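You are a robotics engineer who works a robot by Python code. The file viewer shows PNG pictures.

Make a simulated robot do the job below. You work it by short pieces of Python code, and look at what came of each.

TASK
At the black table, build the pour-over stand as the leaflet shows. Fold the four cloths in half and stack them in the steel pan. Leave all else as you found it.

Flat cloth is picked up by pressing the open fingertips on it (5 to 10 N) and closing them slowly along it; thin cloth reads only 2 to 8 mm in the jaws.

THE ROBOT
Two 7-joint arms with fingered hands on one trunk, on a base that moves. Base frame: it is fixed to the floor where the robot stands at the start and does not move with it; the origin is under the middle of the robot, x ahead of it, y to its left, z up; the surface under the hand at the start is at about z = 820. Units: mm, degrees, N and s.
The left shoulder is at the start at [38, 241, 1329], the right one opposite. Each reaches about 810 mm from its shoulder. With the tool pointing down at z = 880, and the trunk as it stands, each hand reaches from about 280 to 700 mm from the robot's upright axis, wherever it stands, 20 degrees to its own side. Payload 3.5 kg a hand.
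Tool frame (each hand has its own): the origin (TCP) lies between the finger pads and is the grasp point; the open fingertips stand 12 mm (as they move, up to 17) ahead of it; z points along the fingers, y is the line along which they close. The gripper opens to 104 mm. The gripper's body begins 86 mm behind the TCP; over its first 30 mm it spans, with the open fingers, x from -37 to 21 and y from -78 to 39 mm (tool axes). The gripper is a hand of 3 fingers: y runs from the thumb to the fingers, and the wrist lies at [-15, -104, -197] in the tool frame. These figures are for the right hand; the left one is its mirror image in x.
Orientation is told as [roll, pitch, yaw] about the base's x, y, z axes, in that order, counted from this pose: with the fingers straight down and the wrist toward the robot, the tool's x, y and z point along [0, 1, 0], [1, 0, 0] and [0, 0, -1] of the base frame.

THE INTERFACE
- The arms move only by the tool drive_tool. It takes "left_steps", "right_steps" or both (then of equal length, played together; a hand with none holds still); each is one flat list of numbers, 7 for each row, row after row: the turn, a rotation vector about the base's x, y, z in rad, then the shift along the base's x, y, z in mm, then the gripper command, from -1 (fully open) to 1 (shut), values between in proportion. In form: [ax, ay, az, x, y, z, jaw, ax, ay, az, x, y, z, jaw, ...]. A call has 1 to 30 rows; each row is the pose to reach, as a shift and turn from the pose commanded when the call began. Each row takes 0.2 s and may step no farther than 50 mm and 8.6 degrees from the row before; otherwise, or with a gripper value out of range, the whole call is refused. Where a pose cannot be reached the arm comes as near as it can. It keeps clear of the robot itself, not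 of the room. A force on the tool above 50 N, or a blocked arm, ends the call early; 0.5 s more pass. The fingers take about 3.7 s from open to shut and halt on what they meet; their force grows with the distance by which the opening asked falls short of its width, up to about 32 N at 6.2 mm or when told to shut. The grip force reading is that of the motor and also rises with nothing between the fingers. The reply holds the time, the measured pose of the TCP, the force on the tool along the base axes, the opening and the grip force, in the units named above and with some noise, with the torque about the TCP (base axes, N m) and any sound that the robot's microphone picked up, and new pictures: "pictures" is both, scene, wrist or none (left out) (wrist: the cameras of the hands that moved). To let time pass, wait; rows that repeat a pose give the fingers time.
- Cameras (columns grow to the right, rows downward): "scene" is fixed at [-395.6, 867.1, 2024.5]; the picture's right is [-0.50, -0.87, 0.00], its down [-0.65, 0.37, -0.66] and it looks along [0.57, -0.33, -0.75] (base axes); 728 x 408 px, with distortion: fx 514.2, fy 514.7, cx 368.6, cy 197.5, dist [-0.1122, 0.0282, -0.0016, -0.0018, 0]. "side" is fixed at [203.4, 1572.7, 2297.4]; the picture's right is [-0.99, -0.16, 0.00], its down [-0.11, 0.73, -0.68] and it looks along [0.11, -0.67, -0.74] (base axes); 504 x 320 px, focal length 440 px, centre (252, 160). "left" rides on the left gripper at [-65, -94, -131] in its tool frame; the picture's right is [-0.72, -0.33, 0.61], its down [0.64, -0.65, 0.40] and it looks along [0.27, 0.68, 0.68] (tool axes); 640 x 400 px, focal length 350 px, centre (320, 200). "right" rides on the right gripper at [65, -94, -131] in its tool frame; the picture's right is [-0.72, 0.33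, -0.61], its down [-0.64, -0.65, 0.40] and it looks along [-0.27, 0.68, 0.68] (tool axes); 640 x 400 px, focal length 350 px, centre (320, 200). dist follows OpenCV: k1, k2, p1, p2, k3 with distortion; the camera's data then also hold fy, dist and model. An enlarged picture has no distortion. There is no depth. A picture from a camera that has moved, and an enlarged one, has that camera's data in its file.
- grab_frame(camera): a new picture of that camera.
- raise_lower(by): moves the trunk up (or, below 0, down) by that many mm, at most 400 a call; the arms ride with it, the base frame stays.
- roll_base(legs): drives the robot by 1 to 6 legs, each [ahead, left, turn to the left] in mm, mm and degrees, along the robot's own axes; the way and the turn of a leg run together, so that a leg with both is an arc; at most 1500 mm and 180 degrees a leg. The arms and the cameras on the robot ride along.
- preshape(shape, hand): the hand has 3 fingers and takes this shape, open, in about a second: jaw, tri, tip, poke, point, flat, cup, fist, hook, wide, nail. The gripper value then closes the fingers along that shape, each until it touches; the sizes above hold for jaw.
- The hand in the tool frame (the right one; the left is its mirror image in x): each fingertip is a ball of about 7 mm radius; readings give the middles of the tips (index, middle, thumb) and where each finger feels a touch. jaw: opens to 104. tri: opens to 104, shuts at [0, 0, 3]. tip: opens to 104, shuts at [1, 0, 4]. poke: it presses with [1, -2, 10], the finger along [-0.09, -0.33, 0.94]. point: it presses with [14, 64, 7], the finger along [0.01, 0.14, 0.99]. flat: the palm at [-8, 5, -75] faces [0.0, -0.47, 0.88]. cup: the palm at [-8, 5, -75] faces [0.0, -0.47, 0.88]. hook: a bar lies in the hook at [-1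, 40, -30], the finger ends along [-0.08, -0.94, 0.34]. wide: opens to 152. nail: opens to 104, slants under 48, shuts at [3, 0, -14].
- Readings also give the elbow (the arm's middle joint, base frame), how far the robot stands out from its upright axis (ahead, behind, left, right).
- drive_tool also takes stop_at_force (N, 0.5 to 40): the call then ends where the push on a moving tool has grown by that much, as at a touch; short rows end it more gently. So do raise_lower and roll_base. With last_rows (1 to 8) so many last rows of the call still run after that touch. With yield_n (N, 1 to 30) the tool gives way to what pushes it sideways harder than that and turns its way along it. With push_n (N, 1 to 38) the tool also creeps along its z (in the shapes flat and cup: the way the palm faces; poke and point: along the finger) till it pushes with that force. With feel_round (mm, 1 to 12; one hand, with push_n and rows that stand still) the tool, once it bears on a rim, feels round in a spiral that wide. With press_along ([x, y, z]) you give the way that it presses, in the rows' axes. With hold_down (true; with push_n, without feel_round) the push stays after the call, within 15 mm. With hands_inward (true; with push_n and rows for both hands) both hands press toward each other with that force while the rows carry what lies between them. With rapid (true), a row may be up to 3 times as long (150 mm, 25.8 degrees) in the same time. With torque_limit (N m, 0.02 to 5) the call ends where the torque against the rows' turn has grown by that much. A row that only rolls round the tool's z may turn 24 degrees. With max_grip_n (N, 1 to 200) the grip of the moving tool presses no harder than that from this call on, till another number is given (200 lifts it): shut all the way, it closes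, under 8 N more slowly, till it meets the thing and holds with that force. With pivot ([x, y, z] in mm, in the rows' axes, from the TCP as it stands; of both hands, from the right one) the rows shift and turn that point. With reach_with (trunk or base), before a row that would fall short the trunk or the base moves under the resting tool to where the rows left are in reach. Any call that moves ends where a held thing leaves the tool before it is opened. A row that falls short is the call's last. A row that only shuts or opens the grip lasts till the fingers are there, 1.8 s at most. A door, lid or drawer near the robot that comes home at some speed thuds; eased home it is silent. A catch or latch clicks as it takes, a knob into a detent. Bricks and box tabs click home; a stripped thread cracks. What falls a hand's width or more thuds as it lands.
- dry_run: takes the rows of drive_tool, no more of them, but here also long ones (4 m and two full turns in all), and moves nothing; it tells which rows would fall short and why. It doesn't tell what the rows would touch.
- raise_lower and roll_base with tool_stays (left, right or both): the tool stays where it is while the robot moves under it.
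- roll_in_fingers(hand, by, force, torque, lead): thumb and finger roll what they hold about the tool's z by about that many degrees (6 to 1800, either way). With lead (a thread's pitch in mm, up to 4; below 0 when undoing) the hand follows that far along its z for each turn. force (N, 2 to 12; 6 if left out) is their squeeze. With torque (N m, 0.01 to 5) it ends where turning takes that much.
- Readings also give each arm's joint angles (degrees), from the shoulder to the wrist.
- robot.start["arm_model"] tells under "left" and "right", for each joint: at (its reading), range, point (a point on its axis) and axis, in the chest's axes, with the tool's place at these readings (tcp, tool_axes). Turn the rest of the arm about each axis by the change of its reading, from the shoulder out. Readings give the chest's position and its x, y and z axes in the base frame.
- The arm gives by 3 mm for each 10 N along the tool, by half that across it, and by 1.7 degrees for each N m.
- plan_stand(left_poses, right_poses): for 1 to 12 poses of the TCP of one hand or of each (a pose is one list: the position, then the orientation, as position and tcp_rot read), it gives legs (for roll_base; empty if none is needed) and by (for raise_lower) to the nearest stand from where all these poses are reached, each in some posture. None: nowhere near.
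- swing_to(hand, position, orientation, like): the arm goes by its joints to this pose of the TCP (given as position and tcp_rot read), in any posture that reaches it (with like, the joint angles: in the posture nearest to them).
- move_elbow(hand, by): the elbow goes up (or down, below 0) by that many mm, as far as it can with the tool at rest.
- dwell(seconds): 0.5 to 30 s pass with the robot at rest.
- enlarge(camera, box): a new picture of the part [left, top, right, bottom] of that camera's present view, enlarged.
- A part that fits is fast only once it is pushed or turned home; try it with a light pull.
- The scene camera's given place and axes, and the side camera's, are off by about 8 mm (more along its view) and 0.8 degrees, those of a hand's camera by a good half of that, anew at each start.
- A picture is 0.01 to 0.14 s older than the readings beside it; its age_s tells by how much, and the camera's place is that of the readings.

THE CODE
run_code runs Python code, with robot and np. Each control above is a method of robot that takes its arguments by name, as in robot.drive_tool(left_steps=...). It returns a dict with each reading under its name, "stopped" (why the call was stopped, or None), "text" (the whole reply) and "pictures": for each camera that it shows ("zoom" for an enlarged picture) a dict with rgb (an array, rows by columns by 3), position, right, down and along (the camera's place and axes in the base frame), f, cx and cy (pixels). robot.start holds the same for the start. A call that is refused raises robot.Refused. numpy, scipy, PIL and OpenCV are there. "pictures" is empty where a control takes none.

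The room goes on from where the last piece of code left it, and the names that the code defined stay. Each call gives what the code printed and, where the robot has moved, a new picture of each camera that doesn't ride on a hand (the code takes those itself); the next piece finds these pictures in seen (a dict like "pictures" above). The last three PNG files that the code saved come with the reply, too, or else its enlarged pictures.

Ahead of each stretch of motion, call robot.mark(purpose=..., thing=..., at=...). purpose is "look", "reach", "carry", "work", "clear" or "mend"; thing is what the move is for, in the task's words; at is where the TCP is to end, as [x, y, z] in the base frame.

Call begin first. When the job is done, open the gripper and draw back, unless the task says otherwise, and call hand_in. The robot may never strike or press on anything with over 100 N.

Request:
begin()

```text
The code runs in /workdir/runs/start0.
clock: 0.0
left_position: [312.4, 344.4, 1005.2]
left_tcp_rot: [0.0, 0.0, 0.0]
left_contact_force: [0.0, 0.0, 0.0]
left_ft_torque: [0.0, 0.0, 0.0]
left_finger_gap: 103.7
left_finger_force: 0.0
left_shape: jaw
left_fingertips: [[-6.6, 57.1, 3.3], [10.7, 58.0, 4.2], [0.4, -58.5, 2.1]]
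left_joint angles: [-27.8, 44.4, 18.3, 142.3, 34.3, -74.3, 25.6]
left_elbow: [-45.0, 458.0, 1135.0]
right_position: [508.0, -0.1, 1104.7]
right_tcp_rot: [-0.1, 0.2, -0.1]
right_contact_force: [0.0, 0.0, 0.0]
right_ft_torque: [0.0, 0.0, 0.0]
right_finger_gap: 103.7
right_finger_force: 0.0
right_shape: jaw
right_fingertips: [[6.4, 58.1, 2.7], [-11.2, 58.4, 3.8], [0.4, -59.4, 1.8]]
right_joint angles: [89.7, 14.2, -91.2, 96.1, 50.1, -84.0, 84.5]
right_elbow: [337.0, -286.0, 1312.0]
trunk travel left (down, up): [-424.0, 330.0]
robot x, y, heading: [1.5, 0.3, 0.1]
stands out: [580.0, 240.0, 530.0, 340.0]
chest position: [18.0, 0.0, 1329.6]
chest axes: [[0.9987, 0.0, -0.05], [0.0, 1.0, 0.0], [0.05, 0.0, 0.9987]]
at 0 s; pictures: scene, side
```

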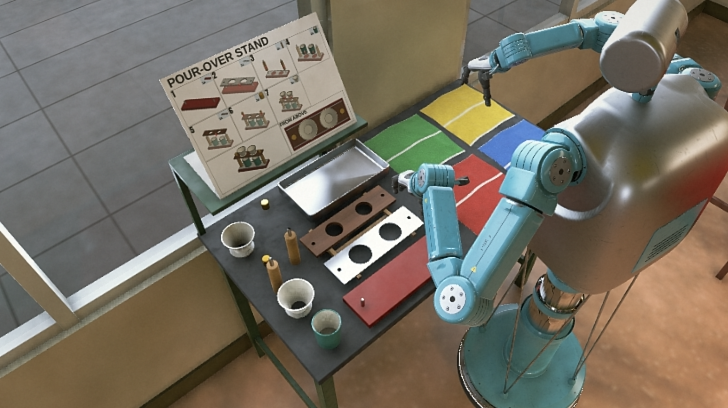

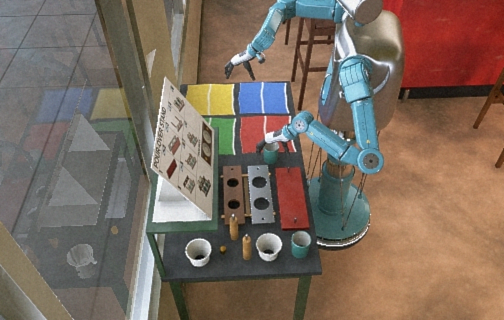

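```python
from PIL import Image
import cv2, json
def save(p,name):
    Image.fromarray(np.asarray(p['rgb']).astype(np.uint8)).save(name)
print(robot.start.keys())
print(robot.start['arm_model'])
r=robot.enlarge(camera='scene',box=[150,10,370,205]); z1=r['pictures']['zoom']; save(z1,'a.png'); print({k:v for k,v in z1.items() if k!='rgb'}, z1['rgb'].shape)
r=robot.enlarge(camera='scene',box=[205,170,445,365]); z2=r['pictures']['zoom']; save(z2,'b.png')
r=robot.enlarge(camera='side',box=[140,70,330,290]); z3=r['pictures']['zoom']; save(z3,'c.png')
```

```text
dict_keys(['stopped', 'text', 'clock', 'left_position', 'left_tcp_rot', 'left_contact_force', 'left_ft_torque', 'left_finger_gap', 'left_finger_force', 'left_shape', 'left_fingertips', 'left_joint angles', 'left_elbow', 'right_position', 'right_tcp_rot', 'right_contact_force', 'right_ft_torque', 'right_finger_gap', 'right_finger_force', 'right_shape', 'right_fingertips', 'right_joint angles', 'right_elbow', 'trunk travel left (down, up)', 'robot x, y, heading', 'stands out', 'chest position', 'chest axes', 'pictures', 'arm_model'])
{'left': {'at': [-27.76, 44.35, 18.31, 142.29, 34.32, -74.29, 25.6], 'range': [[-66.0, 170.0], [-23.0, 147.0], [-147.0, 147.0], [2.0, 144.0], [-164.0, 164.0], [-115.0, 115.0], [-172.0, 172.0]], 'point': [[20.0, 173.5, 0.0], [20.0, 240.5, 0.0], [-10.1, 303.8, -57.3], [-53.4, 457.8, -198.0], [37.0, 438.2, -183.6], [196.0, 359.5, -117.6], [231.3, 359.5, -159.8]], 'axis': [[0.0, -1.0, 0.0], [0.8849, 0.0, -0.4658], [0.3331, -0.6991, 0.6328], [-0.0311, -0.6789, -0.7336], [-0.84, 0.4156, -0.3489], [-0.3312, -0.902, -0.277], [-0.6412, -0.0002, 0.7673]], 'slides': [False, False, False, False, False, False, False], 'tcp': [310.3, 344.4, -309.3], 'tool_axes': [[-0.0004, 1.0, 0.0], [0.9987, 0.0004, 0.0503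], [0.0503, 0.0, -0.9987]]}, 'right': {'at': [89.73, 14.15, -91.16, 96.07, 50.11, -84.03, 84.52], 'range': [[-66.0, 170.0], [-23.0, 147.0], [-147.0, 147.0], [2.0, 144.0], [-164.0, 164.0], [-115.0, 115.0], [-172.0, 172.0]], 'point': [[20.0, -173.5, 0.0], [20.0, -240.5, 0.0], [107.7, -262.6, -0.4], [319.5, -286.4, -2.0], [360.4, -202.3, -4.0], [387.0, -14.9, -8.0], [422.1, -15.0, -50.3]], 'axis': [[0.0, -1.0, 0.0], [-0.0047, 0.0, -1.0], [0.9696, -0.2445, -0.0046], [0.0097, 0.0197, 0.9998], [0.1404, 0.9899, -0.0208], [0.7658, -0.0952, 0.636], [0.6388, -0.0017, -0.7694]], 'slides': [False, False, False, False, False, False, False], 'tcp': [500.6, -0.1, -200.1], 'tool_axes': [[0.0009, 1.0, -0.0014], [0.9989, -0.0009, 0.0471], [0.0471, -0.0015, -0.9989]]}}
{'position': array([-395.6,  867.1, 2024.5]), 'right': array([-0.4978, -0.8673,  0.    ]), 'down': array([-0.6527,  0.3746, -0.6585]), 'along': array([ 0.5711, -0.3278, -0.7526]), 'f': 1046.3, 'cx': 591.6, 'cy': 392.8, 'age_s': 0.019} (409, 728, 3)
at 0 s; pictures: a.png, b.png, c.png
```

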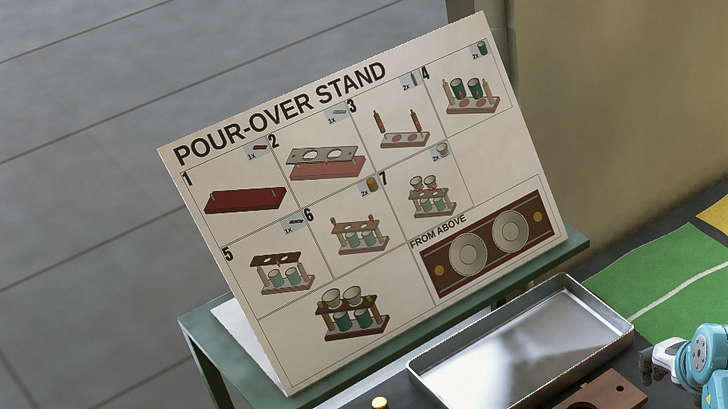

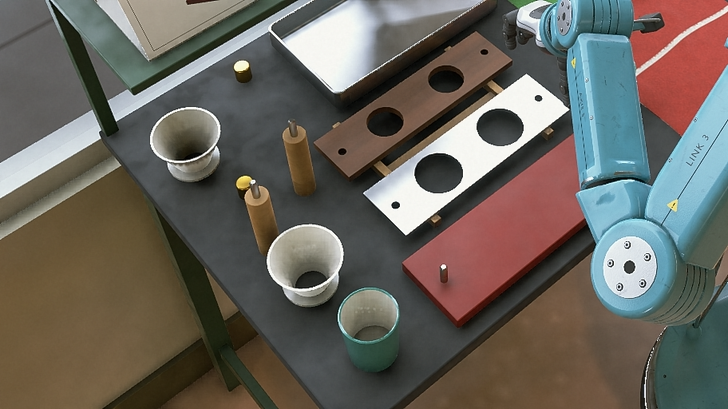

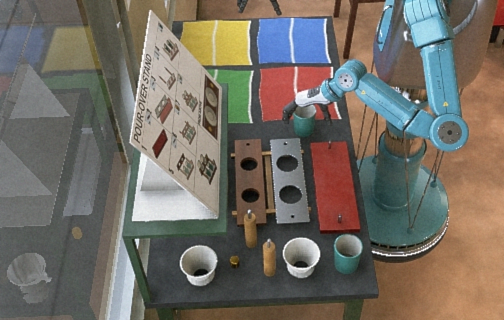

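```python
def zoom(cam,box,name=None,scale=1):
    r=robot.enlarge(camera=cam,box=box); z=r['pictures']['zoom']
    if name:
        im=Image.fromarray(np.asarray(z['rgb']).astype(np.uint8))
        if scale!=1: im=im.resize((int(im.width*scale),int(im.height*scale)),Image.LANCZOS)
        im.save(name)
    return z
za=zoom('scene',[165,55,280,125],'a.png',1.8)
zb=zoom('scene',[245,30,345,100],'b.png',1.8)
zc=zoom('scene',[190,85,355,190],'c.png',1.8)
```

```text
at 0 s; pictures: a.png, b.png, c.png
```

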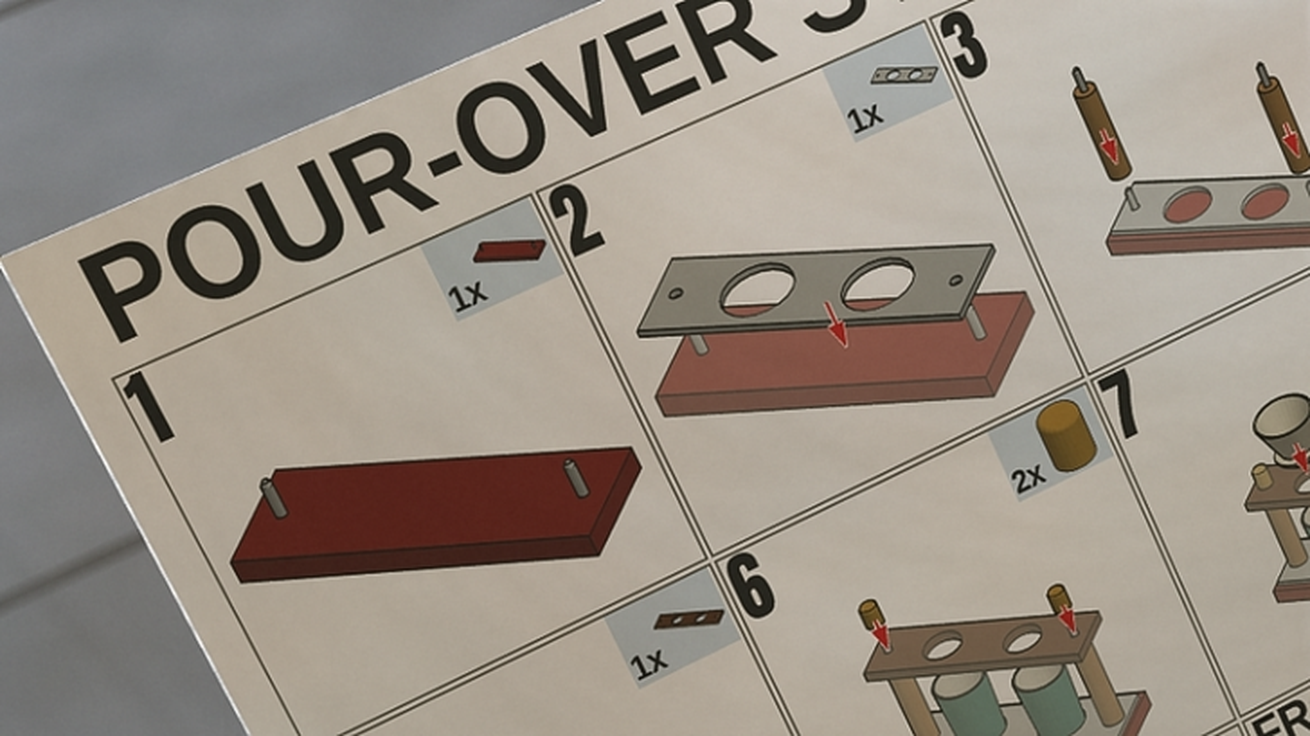

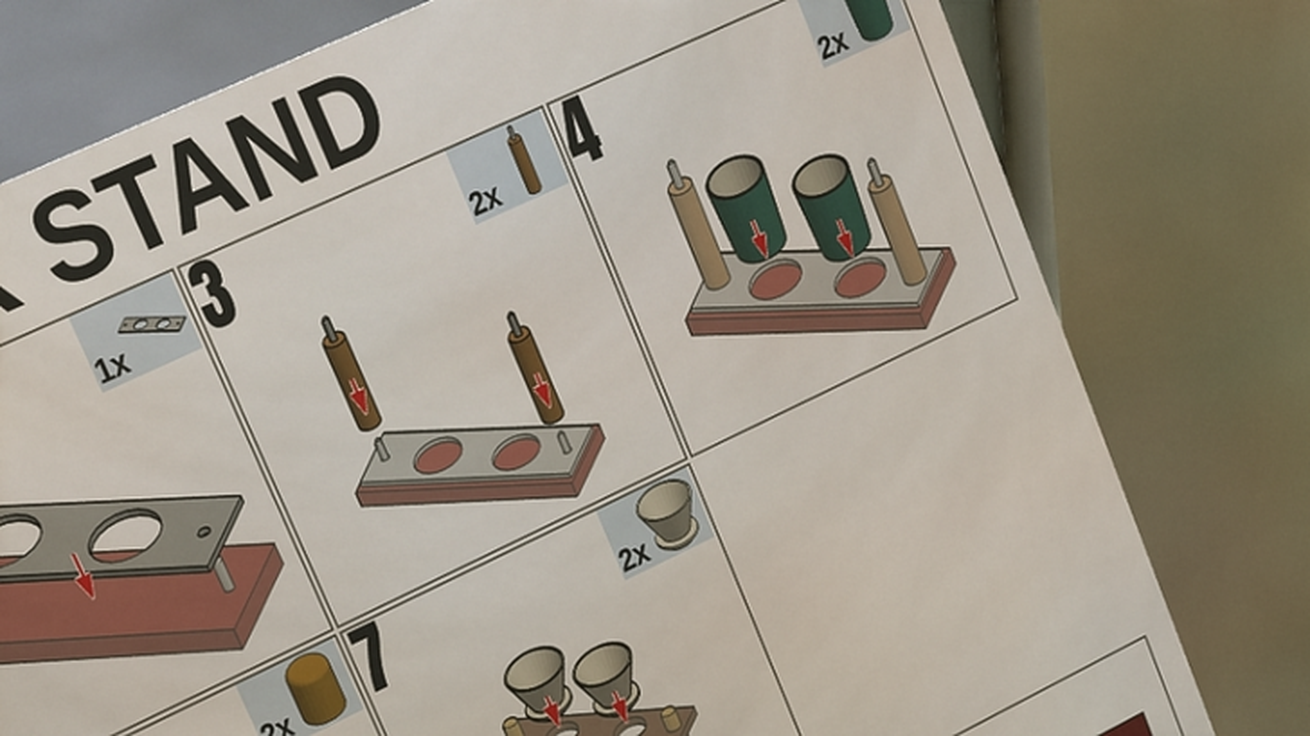

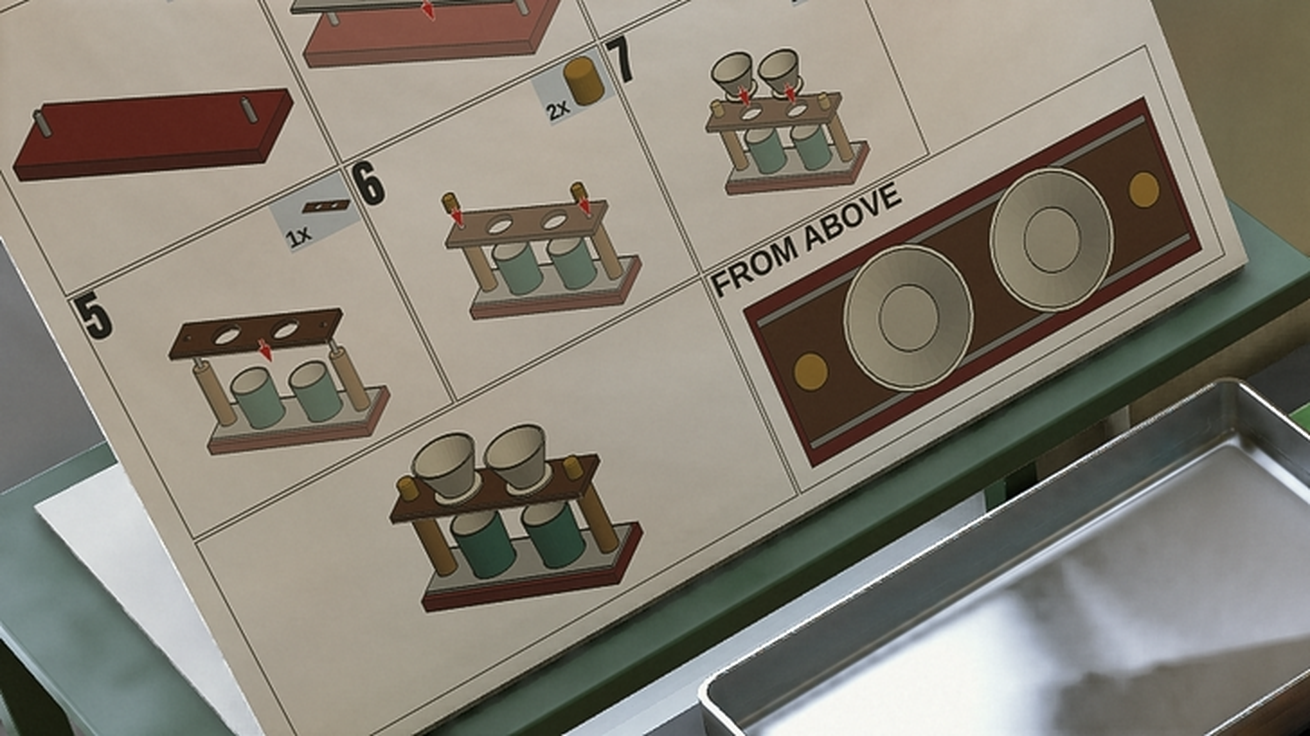

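```python
L0=robot.grab_frame(camera='left')['pictures']['left']; save(L0,'a.png')
R0=robot.grab_frame(camera='right')['pictures']['right']; save(R0,'b.png')
print({k:v for k,v in L0.items() if k!='rgb'})
print({k:v for k,v in R0.items() if k!='rgb'})
print({k:v for k,v in robot.start['pictures']['scene'].items() if k!='rgb'})
print({k:v for k,v in robot.start['pictures']['side'].items() if k!='rgb'})
```

```text
{'position': array([ 218.4,  279.8, 1137. ]), 'right': array([-0.3262, -0.7201, -0.6124]), 'down': array([-0.6527,  0.6403, -0.4051]), 'along': array([ 0.6839,  0.2675, -0.6787]), 'f': 350.5, 'cx': 320.0, 'cy': 200.0, 'age_s': 0.029}
{'position': array([ 414.1,   65.2, 1236. ]), 'right': array([ 0.3271, -0.7179,  0.6144]), 'down': array([-0.6551, -0.641 , -0.4002]), 'along': array([ 0.6811, -0.2716, -0.6799]), 'f': 350.5, 'cx': 320.0, 'cy': 200.0, 'age_s': 0.023}
{'position': array([-395.6,  867.1, 2024.5]), 'right': array([-0.4978, -0.8673,  0.    ]), 'down': array([-0.6527,  0.3746, -0.6585]), 'along': array([ 0.5711, -0.3278, -0.7526]), 'f': 514.2, 'cx': 368.6, 'cy': 197.5, 'fy': 514.7, 'dist': array([-0.1122,  0.0282, -0.0016, -0.0018,  0.    ]), 'model': 'radial', 'age_s': 0.019}
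{'position': array([ 203.4, 1572.7, 2297.4]), 'right': array([-0.9878, -0.1555,  0.    ]), 'down': array([-0.1146,  0.7279, -0.676 ]), 'along': array([ 0.1051, -0.6678, -0.7369]), 'f': 439.6, 'cx': 252.0, 'cy': 160.0, 'age_s': 0.029}
at 0 s; pictures: a.png, b.png
```

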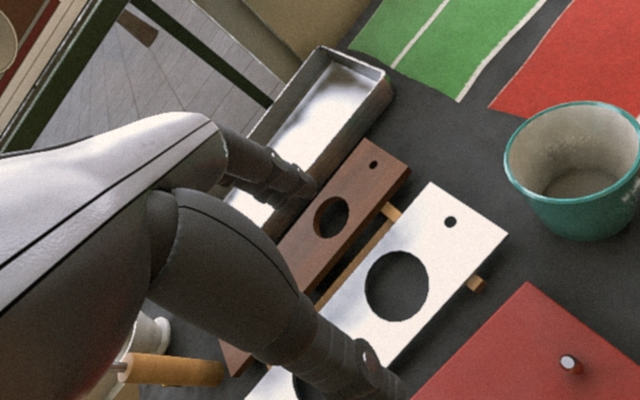

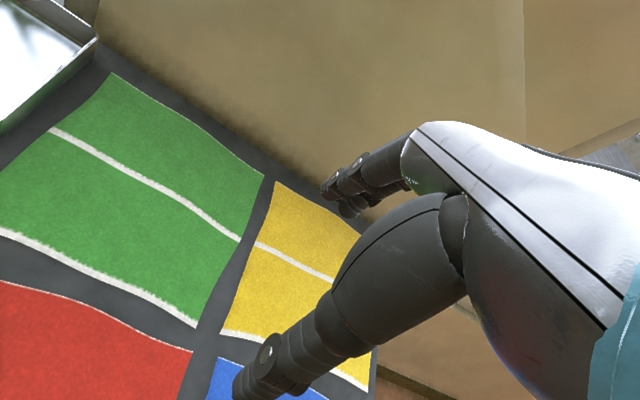

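```python
def ray(p,u,v):
    if 'dist' in p and p['dist'] is not None and np.any(np.asarray(p['dist'])!=0):
        K=np.array([[p['f'],0,p['cx']],[0,p.get('fy',p['f']),p['cy']],[0,0,1]])
        xy=cv2.undistortPoints(np.array([[[u,v]]],float),K,np.asarray(p['dist'],float))[0,0]
    else:
        xy=np.array([(u-p['cx'])/p['f'],(v-p['cy'])/p.get('fy',p['f'])])
    d=np.asarray(p['along'])+xy[0]*np.asarray(p['right'])+xy[1]*np.asarray(p['down'])
    return np.asarray(p['position'],float),d/np.linalg.norm(d)
def onz(p,u,v,z):
    o,d=ray(p,u,v); return o+d*(z-o[2])/d[2]
def proj(p,X):
    X=np.asarray(X,float); d=X-np.asarray(p['position'])
    c=np.stack([d@np.asarray(p['right']),d@np.asarray(p['down']),d@np.asarray(p['along'])],-1)
    x=c[...,0]/c[...,2]; y=c[...,1]/c[...,2]
    if 'dist' in p and p['dist'] is not None:
        k1,k2,p1,p2,k3=p['dist']; r2=x*x+y*y; f=1+k1*r2+k2*r2*r2+k3*r2**3
        x,y=x*f+2*p1*x*y+p2*(r2+2*x*x), y*f+p1*(r2+2*y*y)+2*p2*x*y
    return np.stack([p['cx']+p['f']*x,p['cy']+p.get('fy',p['f'])*y],-1)
def tri(*obs):
    A=np.zeros((3,3));b=np.zeros(3);rs=[]
    for p,u,v in obs:
        o,d=ray(p,u,v);M=np.eye(3)-np.outer(d,d);A+=M;b+=M@o;rs.append((o,d))
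    X=np.linalg.solve(A,b)
    return X,[round(float(np.linalg.norm(np.cross(X-o,d))),1) for o,d in rs]
def ortho(p,x0,x1,y0,y1,z,s=2.0,name=None,grid=50):
    # top view: up = +x, left=+y
    xs=x1-np.arange(int((x1-x0)*s))/s; ys=y1-np.arange(int((y1-y0)*s))/s
    X,Y=np.meshgrid(xs,ys,indexing='ij')
    uv=proj(p,np.stack([X,Y,np.full_like(X,z)],-1)).astype(np.float32)
    im=cv2.remap(np.asarray(p['rgb']).astype(np.uint8),uv[...,0],uv[...,1],cv2.INTER_CUBIC)
    if grid:
        im=im.copy()
        for x in range(int(np.ceil(x0/grid))*grid,int(x1)+1,grid):
            r=int(round((x1-x)*s)); cv2.line(im,(0,r),(12,r),(0,255,255),1); cv2.putText(im,str(x),(14,r+4),0,0.4,(0,255,255),1)
            for y in range(int(np.ceil(y0/grid))*grid,int(y1)+1,grid):
                c=int(round((y1-y)*s)); cv2.drawMarker(im,(c,r),(0,255,255),cv2.MARKER_CROSS,5,1)
        for y in range(int(np.ceil(y0/grid))*grid,int(y1)+1,grid):
            c=int(round((y1-y)*s)); cv2.putText(im,str(y),(c-12,12),0,0.4,(0,255,255),1)
    if name: Image.fromarray(im).save(name)
    return im
np.set_printoptions(precision=1,suppress=True)
S0=robot.start['pictures']['scene']; D0=robot.start['pictures']['side']
s1=zoom('scene',[210,210,360,355],'a.png',1.8)
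s2=zoom('scene',[290,180,440,330],'b.png',1.8)
d1=zoom('side',[175,160,325,275],'c.png',2.5)
```

```text
at 0 s; pictures: a.png, b.png, c.png
```

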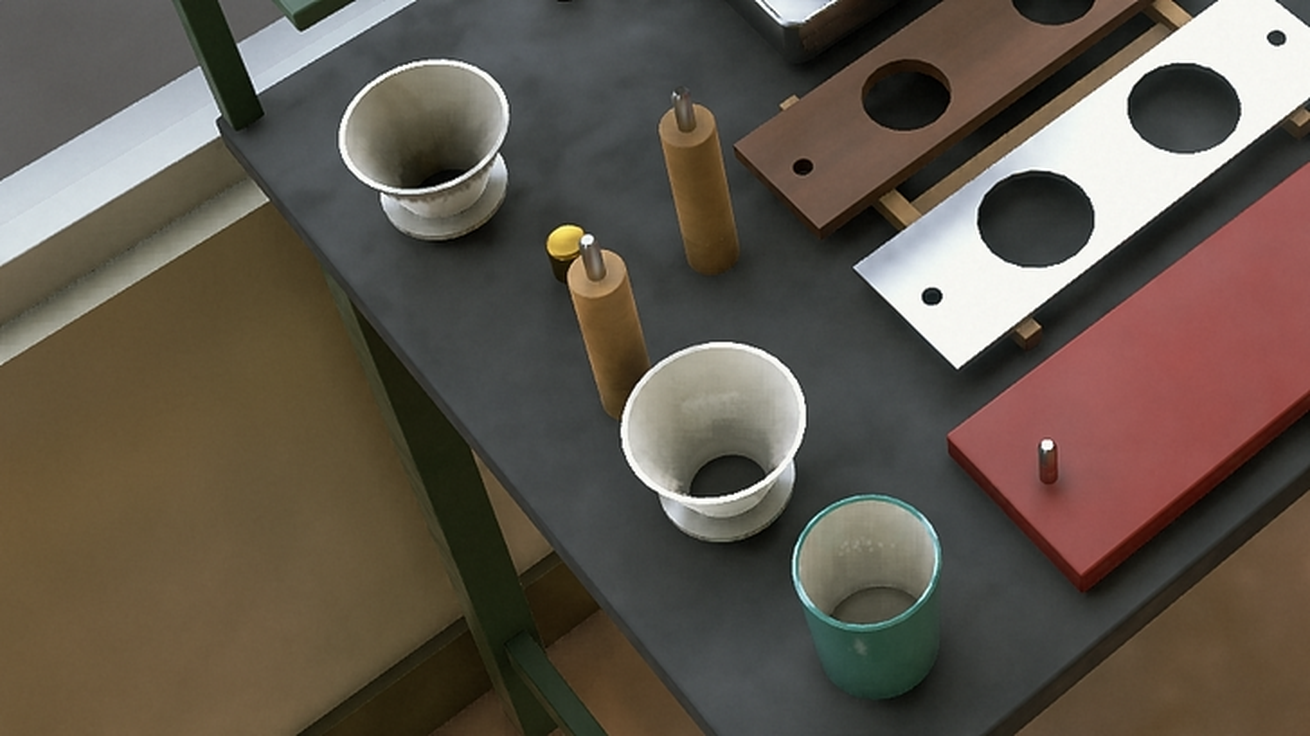

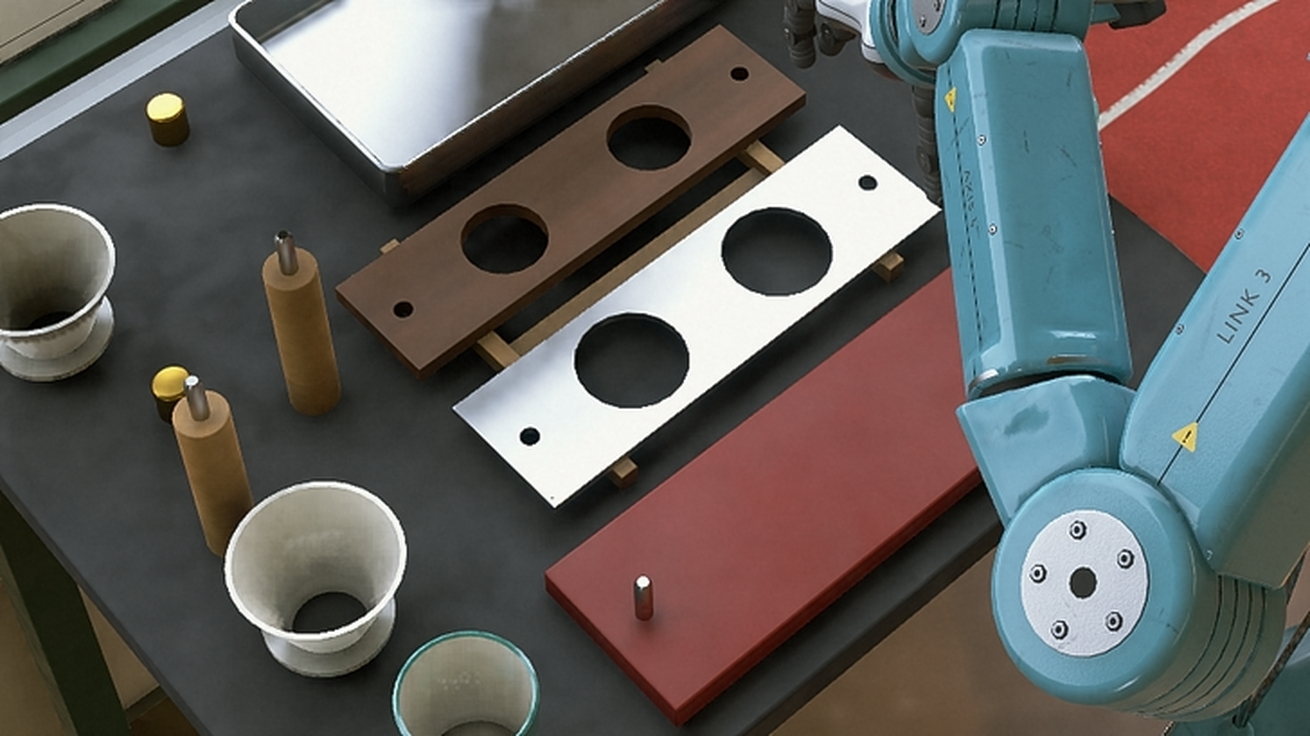

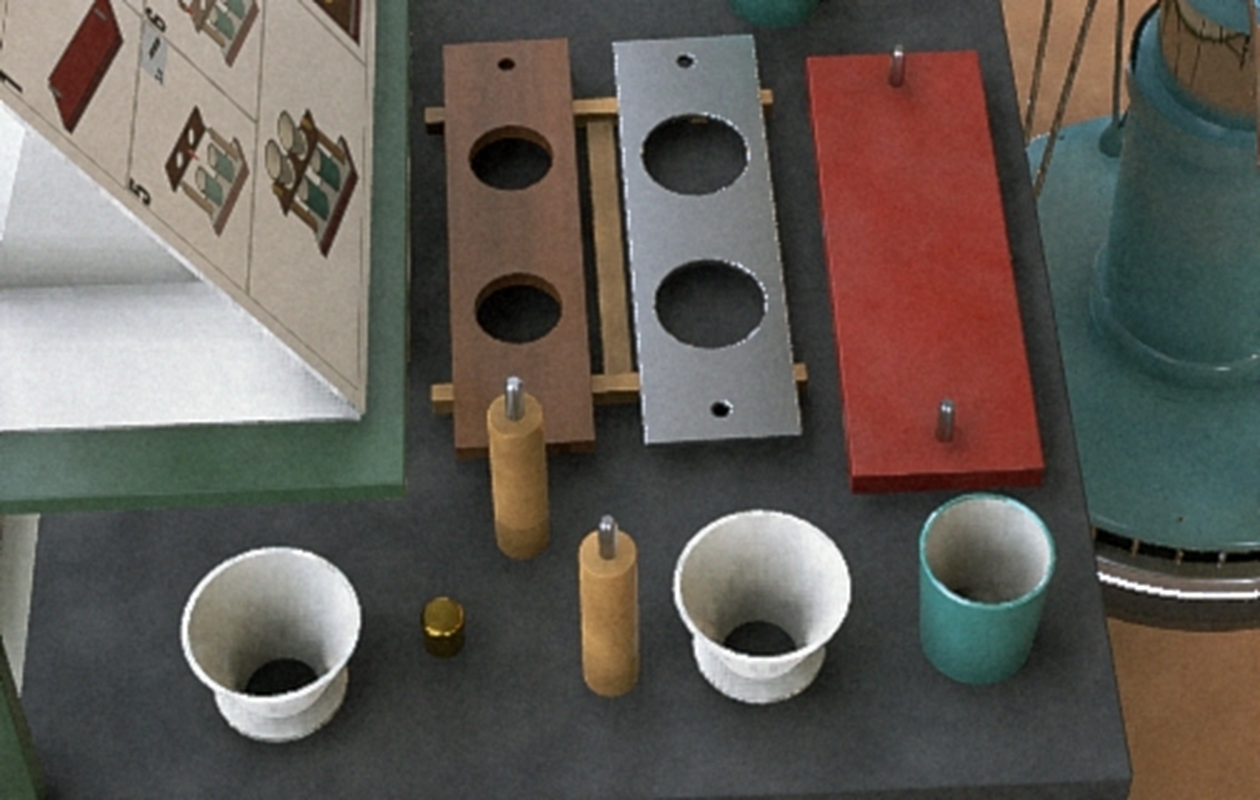

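```python
def P(p,s): return lambda u,v:(p,(u+0.5)/s-0.5,(v+0.5)/s-0.5)
a=P(s1,1.8);b=P(s2,1.8);c=P(d1,2.5);l=P(L0,1)
pts={
'steel hole L':[b(530,436),c(721,409)],
'steel hole R':[b(868,183),c(685,61),l(450,222)],
'steel bigL':[b(631.5,360),c(711,303)],
'steel bigR':[b(777,251),c(696,154),l(397,286)],
'steel c far L':[b(453,408),c(645,442)],
'steel c near L':[b(555,507),c(801,434)],
'steel c far R':[b(839,125),c(613,42),l(430,182)],
'steel c near R':[b(941,209),c(753,35),l(507,233)],
'wood hole L':[b(403,309)],
'wood hole R':[b(739,73),c(506,64),l(373,164)],
'wood c far R':[b(721,25),c(443,44),l(364,138)],
'wood c near R':[b(805,93),c(567,38),l(409,168)],
'wood c near L':[b(420,368),c(594,440)],
'wood c far L':[b(336,289),c(456,447)],
'base c far L':[b(546,573),c(853,477)],
'base c near L':[b(680,710),c(1043,469)],
'base c far R':[c(807,58),l(527,282)],
'pin L top':[b(643,581),c(947,404)],
'pin L bot':[b(644,614),c(945,436)],
'pin R top':[c(898,49),l(568,362)],
'post1 tip':[b(284,236),c(513,382)],
'post1 top':[b(289,269),c(515,414)],
'post2 tip':[b(192,382),c(607,521)],
'post2 top':[b(201,414),c(608,553)],
'cap1 top':[b(171,382),c(443,614)],
'drip1 rim':[a(424,126),c(271,625)],
'drip2 rim':[a(714,422),c(762,585)],
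'cup1 rim':[a(867,562),c(987,550)],
}
for k,o in pts.items():
    if len(o)>1: print(k,*tri(*o), tri(*o[:2])[0] if len(o)>2 else '')
ortho(S0,150,850,-450,850,820,1.0,'a.png')
ortho(D0,150,850,-450,850,820,1.0,'b.png')
```

```text
steel hole L [320.7 549.8 828.7] [2.7, 2.7] 
steel hole R [380.1 291.1 837.4] [5.9, 4.7, 5.7] [381.3 283.9 826.7]
steel bigL [337.3 474.9 829.1] [2.9, 2.9] 
steel bigR [362.4 365.7 836.5] [4.9, 4.6, 4.5] [363.1 360.6 828.3]
steel c far L [360.8 578.4 826.9] [2.4, 2.4] 
steel c near L [272.8 559.4 828.2] [2.9, 2.9] 
steel c far R [427.9 281.7 837.8] [5.8, 5.3, 5.7] [429.7 274.3 826.3]
steel c near R [341.4 262.3 836.2] [4.9, 4.5, 6.0] [340.7 257.3 829. ]
wood hole R [490.7 316.3 845.1] [5.4, 5.9, 6.0] [493.1 309.7 833.3]
wood c far R [532.4 306.  845.6] [6.5, 6.0, 6.1] [536.7 297.  830.6]
wood c near R [456.1 288.4 843.3] [5.0, 4.7, 4.5] [458.3 281.8 833.1]
wood c near L [389.9 585.  833.4] [3.5, 3.5] 
wood c far L [466.9 602.3 832.3] [2.6, 2.6] 
base c far L [240.  582.6 825.8] [2.8, 2.8] 
base c near L [133.2 560.1 825.8] [3.0, 3.0] 
base c far R [305.2 278.5 834.8] [3.3, 3.3] 
pin L top [191.7 548.9 861. ] [2.8, 2.8] 
pin L bot [190.3 549.2 829.3] [2.4, 2.4] 
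pin R top [247.2 291.3 866.5] [2.7, 2.7] 
post1 tip [422.5 639.5 957.4] [2.4, 2.4] 
post1 top [422.2 640.3 928.9] [2.4, 2.4] 
post2 tip [358.3 719.1 959. ] [2.0, 2.0] 
post2 top [358.3 718.9 929. ] [2.4, 2.4] 
cap1 top [452.  712.5 834.6] [2.6, 2.6] 
drip1 rim [534.1 757.6 876.5] [2.9, 2.9] 
drip2 rim [278.9 695.1 879.2] [2.1, 2.1] 
cup1 rim [162.  665.3 895.5] [1.9, 1.9]
at 0 s; pictures: a.png, b.png
```

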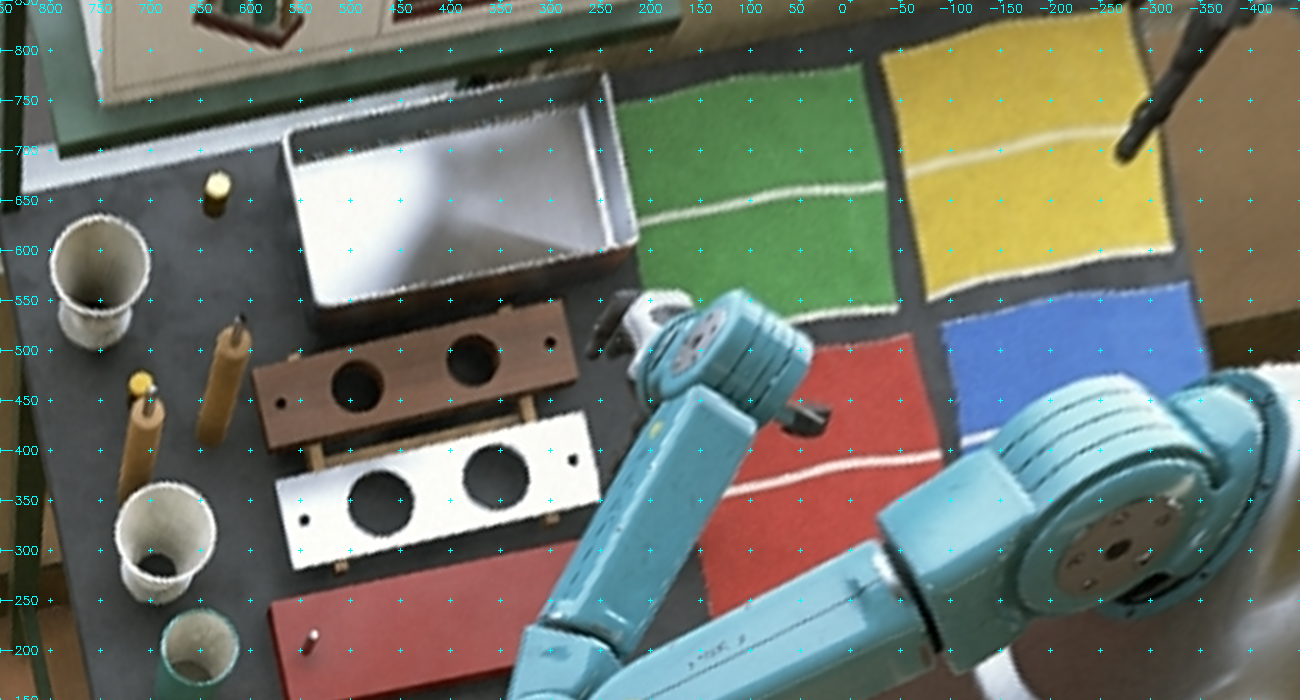

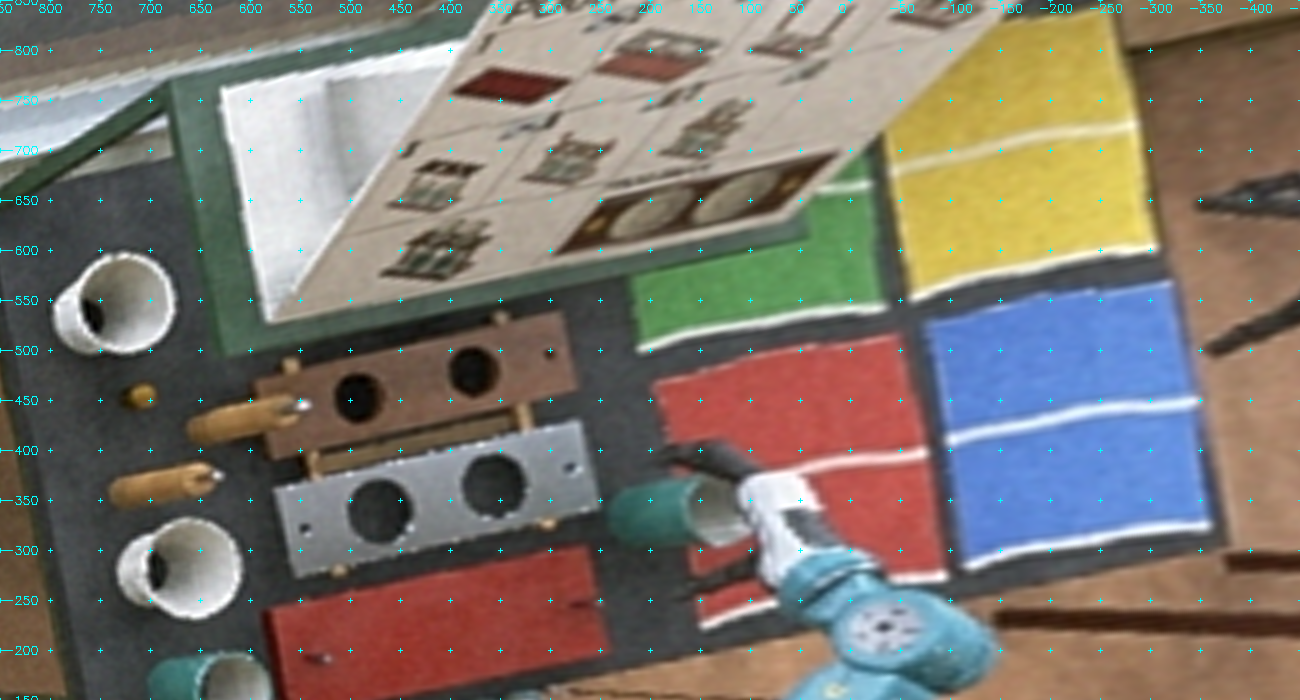

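```python
CAM={'scene':S0,'side':D0,'left':L0,'right':R0}
def zat(cam,X,half_px,base=None):
    p=base or CAM[cam]
    u,v=proj(p,X); H,W=p['rgb'].shape[:2]
    hw=half_px; hh=half_px*H/W
    l=min(max(u-hw,0),W-2*hw); t=min(max(v-hh,0),H-2*hh)
    return zoom(cam,[float(l),float(t),float(l+2*hw),float(t+2*hh)])
def sheet(ims,name,cols=2,scale=1.0):
    ims=[np.asarray(i['rgb'] if isinstance(i,dict) else i).astype(np.uint8) for i in ims]
    ims=[cv2.resize(i,None,fx=scale,fy=scale,interpolation=cv2.INTER_CUBIC) for i in ims]
    h=max(i.shape[0] for i in ims); w=max(i.shape[1] for i in ims)
    rows=(len(ims)+cols-1)//cols
    out=np.zeros((rows*h,cols*w,3),np.uint8)
    for k,i in enumerate(ims): out[(k//cols)*h:(k//cols)*h+i.shape[0],(k%cols)*w:(k%cols)*w+i.shape[1]]=i
    Image.fromarray(out).save(name)
q=[zoom('left',[400,170,520,245]),zoom('left',[510,325,630,400]),zoom('left',[320,125,440,200]),zoom('left',[420,240,540,315])]
for z in q: print(z['f'],z['cx'],z['cy'],z['rgb'].shape)
sheet(q,'a.png')
q2=[zat('scene',[190,549,845],30),zat('scene',[320,550,829],30),zat('scene',[358,719,929],30),zat('scene',[279,695,860],40)]
for z in q2: print(z['f'],z['cx'],z['cy'],z['rgb'].shape)
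sheet(q2,'b.png')
q3=[zoom('left',[90,300,250,400]),zoom('left',[470,85,640,250]),zoom('right',[290,130,410,230]),zoom('right',[200,320,330,400])]
sheet(q3,'c.png')
```

```text
1869.3 -426.7 160.0 (400, 640, 3)
1869.3 -1013.3 -666.7 (400, 640, 3)
1869.3 0.0 400.0 (400, 640, 3)
1869.3 -533.3 -213.3 (400, 640, 3)
6152.1 436.5 -1073.6 (409, 728, 3)
6168.2 719.1 -676.3 (409, 728, 3)
6136.0 1526.7 -616.3 (409, 728, 3)
4566.4 1011.8 -705.0 (409, 728, 3)
at 0 s; pictures: a.png, b.png, c.png
```

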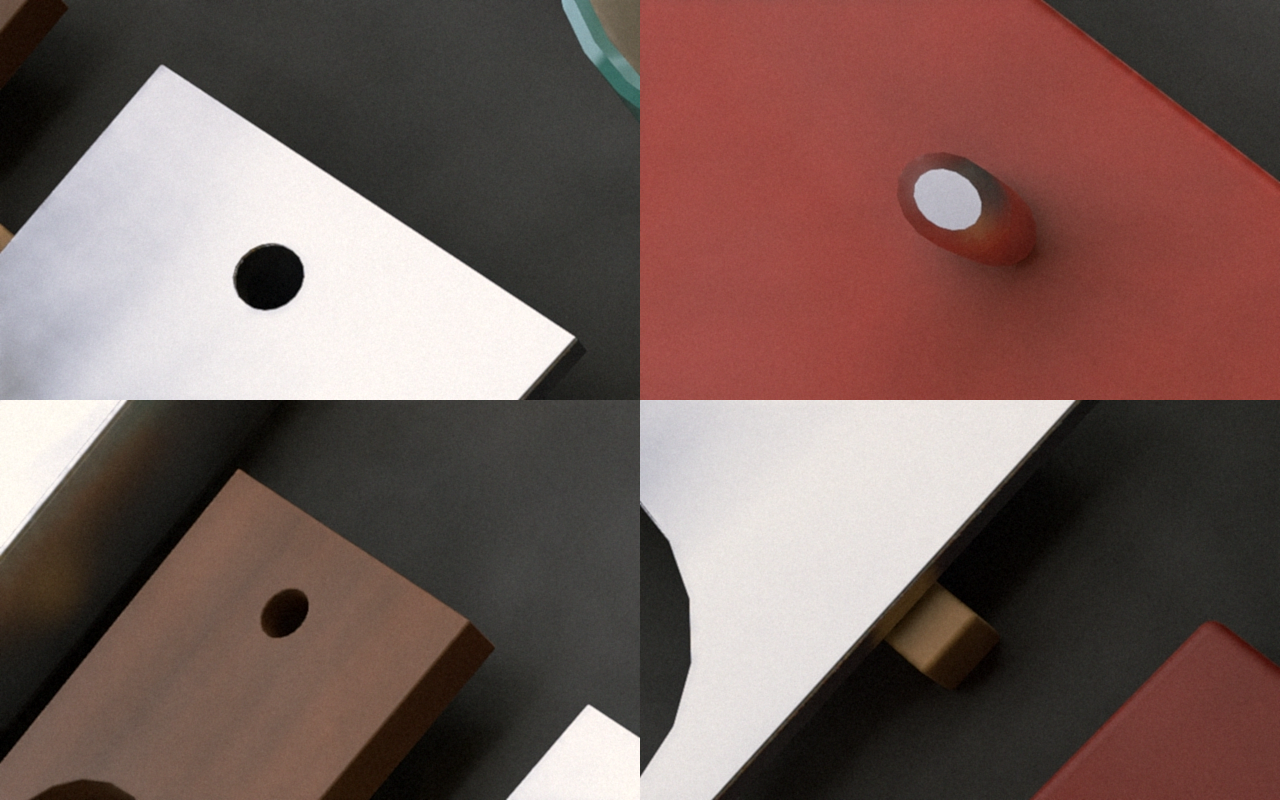

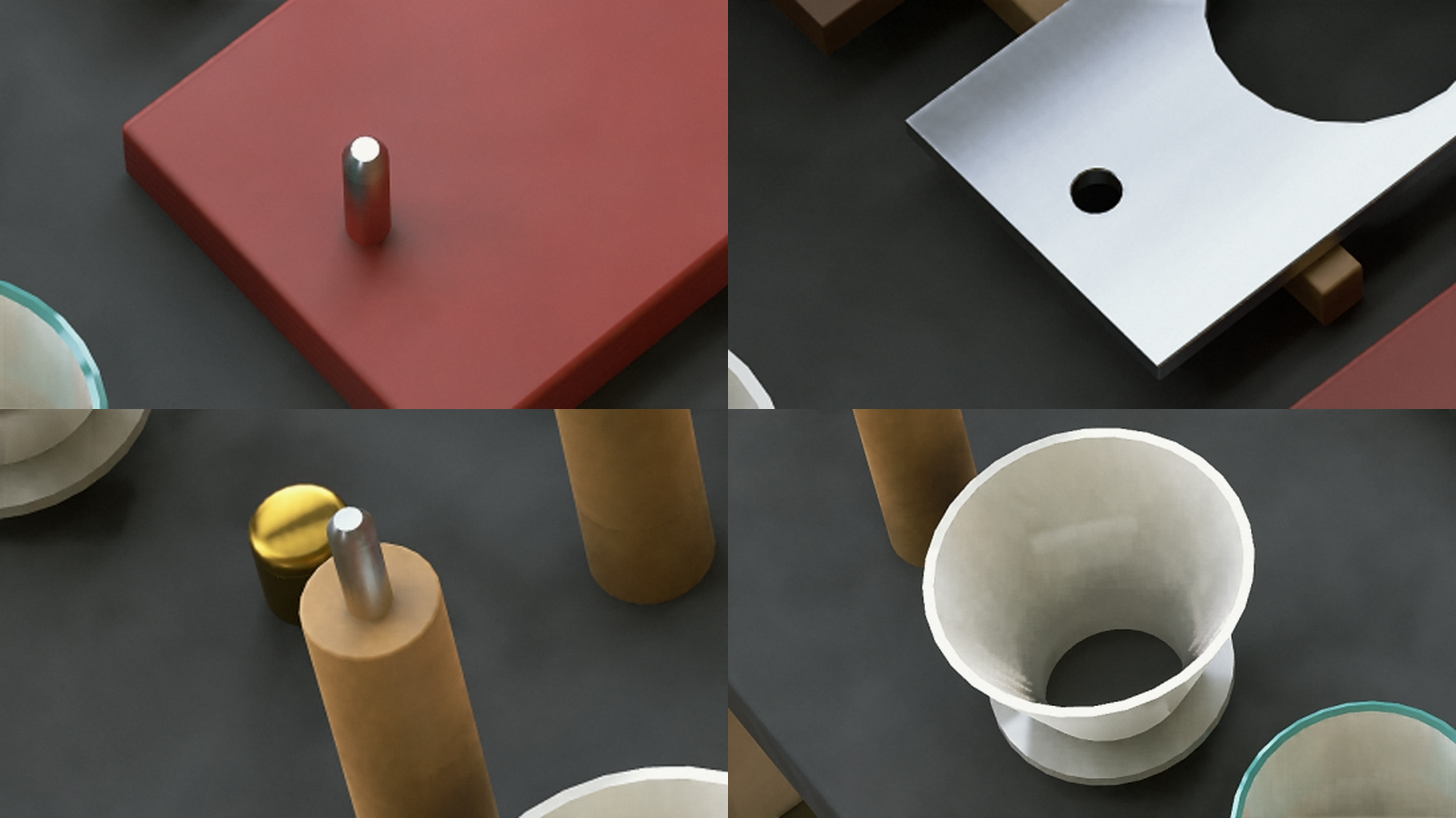

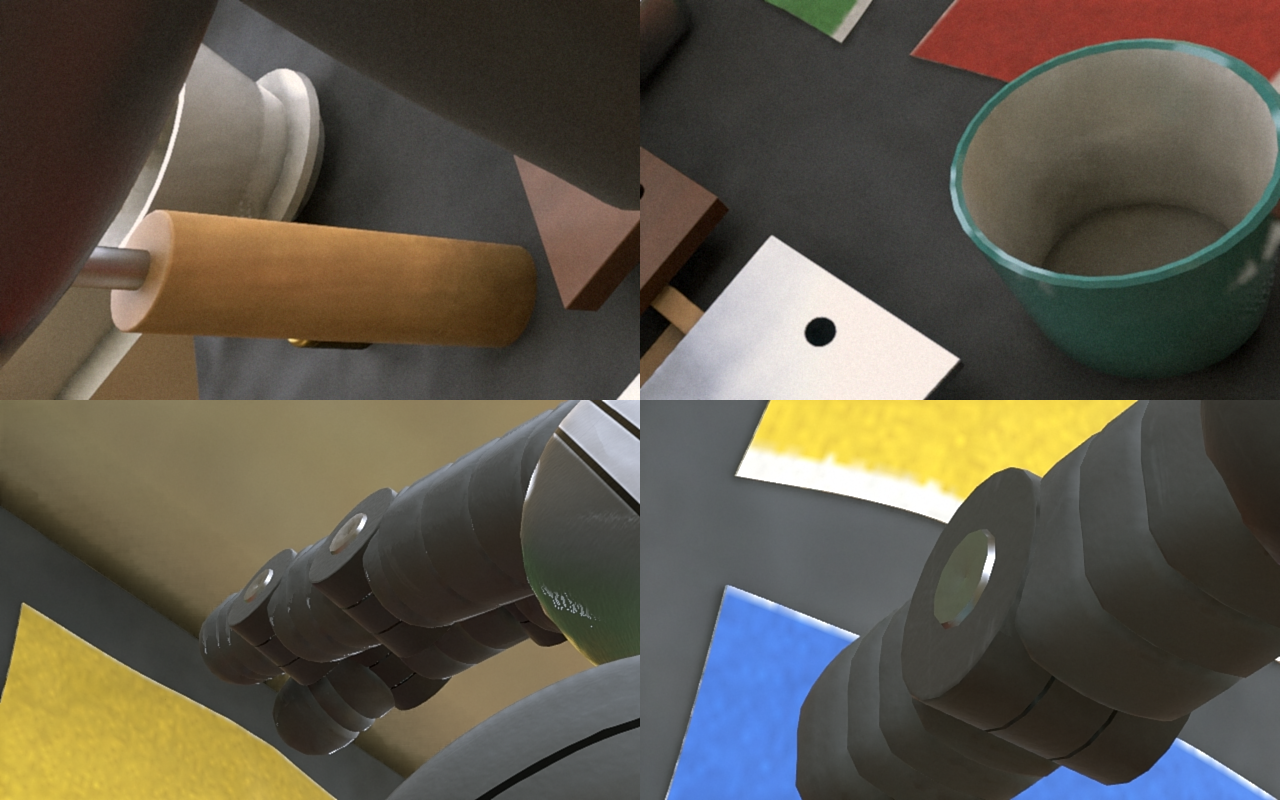

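```python
from scipy.optimize import least_squares
from scipy.spatial.transform import Rotation as Rot
from scipy import ndimage as ndi
def camR(p): return np.stack([p['right'],p['down'],p['along']],1).astype(float)
def orthoR(M):
    U,_,Vt=np.linalg.svd(M); return U@Vt
CORR={k:np.zeros(6) for k in ['scene','side','left','right']}
def cor(p,cam=None,c=None):
    cam=cam or p['cam']; c=CORR[cam] if c is None else c
    R=orthoR(camR(p)); R2=R@Rot.from_rotvec(c[:3]).as_matrix()
    q=dict(p); q['position']=np.asarray(p['position'],float)+R@c[3:]; q['right'],q['down'],q['along']=R2.T; q['raw']=p; q['cam']=cam
    return q
def grab(cam):
    p=robot.grab_frame(camera=cam)['pictures'][cam]; p['cam']=cam; CAM[cam]=p; return p
for k in CAM: CAM[k]['cam']=k
def zX(cam,X,mm):
    # enlarged picture round 3D point X with half height mm ; returns corrected picture
    p=cor(CAM[cam],cam); d=(np.asarray(X)-p['position'])@p['along']; H,W=p['rgb'].shape[:2]
    hh=max(mm*p['f']/d,H/12.0); hw=hh*W/H
    u,v=proj(p,X); l=min(max(u-hw,0),W-2*hw); t=min(max(v-hh,0),H-2*hh)
    z=zoom(cam,[float(l),float(t),float(l+2*hw),float(t+2*hh)]); z['cam']=cam
    return cor(z,cam)
def samp(p,X,ch=None):
    uv=proj(p,X); im=np.asarray(p['rgb']).astype(float)
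    g=im.mean(2) if ch is None else im@np.asarray(ch,float)
    return ndi.map_coordinates(g,[uv[...,1],uv[...,0]],order=1,mode='constant',cval=np.nan)
def fitcirc(p,C,r,pol,search=None,ch=None,arc=(0,360),fixr=False,it=3):
    # pol=+1: brighter outside ; -1 brighter inside ; 0 any
    C=np.array(C,float); s=search or max(2.0,r*0.5)
    th=np.radians(np.linspace(arc[0],arc[1],90,endpoint=False)); dirs=np.stack([np.cos(th),np.sin(th),0*th],1)
    for i in range(it):
        rr=np.linspace(max(r-s,0.2),r+s,81)
        g=samp(p,C+dirs[:,None,:]*rr[None,:,None],ch)
        ok=~np.isnan(g).any(1); g=np.nan_to_num(g)
        dg=ndi.gaussian_filter1d(g,2.0,axis=1,order=1); dg=dg*pol if pol else abs(dg)
        j=dg[:,3:-3].argmax(1)+3; w=dg[np.arange(len(j)),j]
        ok&=w>0.25*np.median(w[ok])
        E=(C+dirs*rr[j][:,None])[ok]
        f=lambda x:np.hypot(E[:,0]-x[0],E[:,1]-x[1])-(r if fixr else x[2])
        x=least_squares(f,[C[0],C[1],r],loss='cauchy',f_scale=0.3).x
        res=f(x); C[:2]=x[:2]; r=r if fixr else x[2]; s=max(s*0.5,1.0)
    return C,r,float(np.median(abs(res))),E
def draw(p,curves,pts=()):
    im=np.asarray(p['rgb']).astype(np.uint8).copy()
    for E in curves:
        for u,v in proj(p,np.asarray(E)): cv2.circle(im,(int(round(u)),int(round(v))),1,(0,255,0),-1)
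    for X in pts:
        u,v=proj(p,X); cv2.drawMarker(im,(int(round(u)),int(round(v))),(255,0,255),cv2.MARKER_CROSS,9,1)
    return im
def circ(C,r,n=40):
    t=np.linspace(0,2*np.pi,n,endpoint=False); return np.asarray(C,float)+r*np.stack([np.cos(t),np.sin(t),0*t],1)
def crop(p,im,X,n=100):
    u,v=proj(p,X); u=int(u);v=int(v); im=np.pad(im,((n,n),(n,n),(0,0))); return im[max(v,0):v+2*n,max(u,0):u+2*n]
OBS=[]  # (name, raw picture geometry, u, v)
def geo(p):
    r=p.get('raw',p); return {k:v for k,v in r.items() if k!='rgb'}|{'cam':p['cam']}
def addobs(name,p,u,v): OBS.append((name,geo(p),float(u),float(v)))
feat={ # name: (z, r, pol, [(pic,u,v)...])
'sL':(837,6,1,[b(530,436),c(721,409)]),
'sR':(837,6,1,[b(868,183),c(685,61),l(450,222)]),
'sBL':(837,35,1,[b(631.5,360),c(711,303)]),
'sBR':(837,35,1,[b(777,251),c(696,154),l(397,286)]),
'wL':(844,5.5,1,[b(403,309)]),
'wR':(844,5.5,1,[b(739,73),c(506,64),l(373,164)]),
'pL':(866,3,-1,[b(643,581),c(947,404)]),
'pR':(866,3,-1,[c(898,49),l(568,362)]),
'post1':(962,3,-1,[b(284,236),c(513,382)]),
'post2':(962,3,-1,[b(192,382),c(607,521)]),
}
ims=[];tmp=[]
for n,(z,r,pol,os_) in feat.items():
    for p,u,v in os_:
        cam='left' if p is L0 else ('side' if p is d1 else 'scene')
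        X=onz(p,u,v,z); q=zX(cam,X,r*1.6)
        C,rr,e,E=fitcirc(q,X,r,pol,search=min(r*0.6,5))
        print(n,cam,C,round(rr,2),round(e,2))
        im=crop(q,draw(q,[E],[C]),C,50 if r<10 else 200); ims.append(cv2.resize(im,(200,200)))
        tmp.append((n,q,*proj(q,C)))
sheet(ims,'a.png',cols=6)
```

```text
sL scene [317.9 550.  837. ] 5.99 0.06
sL side [318.5 559.1 837. ] 5.65 0.12
sR scene [377.5 285.8 837. ] 5.98 0.13
sR side [377.9 297.3 837. ] 5.6 0.12
sR left [386.6 292.6 837. ] 6.09 0.08
sBL scene [335.  474.7 837. ] 33.44 0.15
sBL side [335.4 484.5 837. ] 33.09 0.14
sBR scene [360.3 361.4 837. ] 33.48 0.13
sBR side [361.  371.9 837. ] 33.11 0.18
sBR left [369.3 368.6 837. ] 33.75 0.15
wL scene [427.9 575.1 844. ] 5.87 0.06
wR scene [487.3 311.6 844. ] 5.88 0.06
wR side [488.5 323.5 844. ] 5.69 0.13
wR left [498.8 317.5 844. ] 5.97 0.07
pL scene [191.  548.1 866. ] 3.06 0.05
pL side [189.5 555.7 866. ] 3.28 0.32
pR side [244. 292. 866.] 3.44 0.33
pR left [250.  291.4 866. ] 3.09 0.02
post1 scene [422.3 638.8 962. ] 3.74 0.12
post1 side [420. 645. 962.] 3.12 0.13
post2 scene [358.8 717.7 962. ] 3.07 0.05
post2 side [356.5 723.2 962. ] 3.2 0.2
at 0 s; pictures: a.png
```

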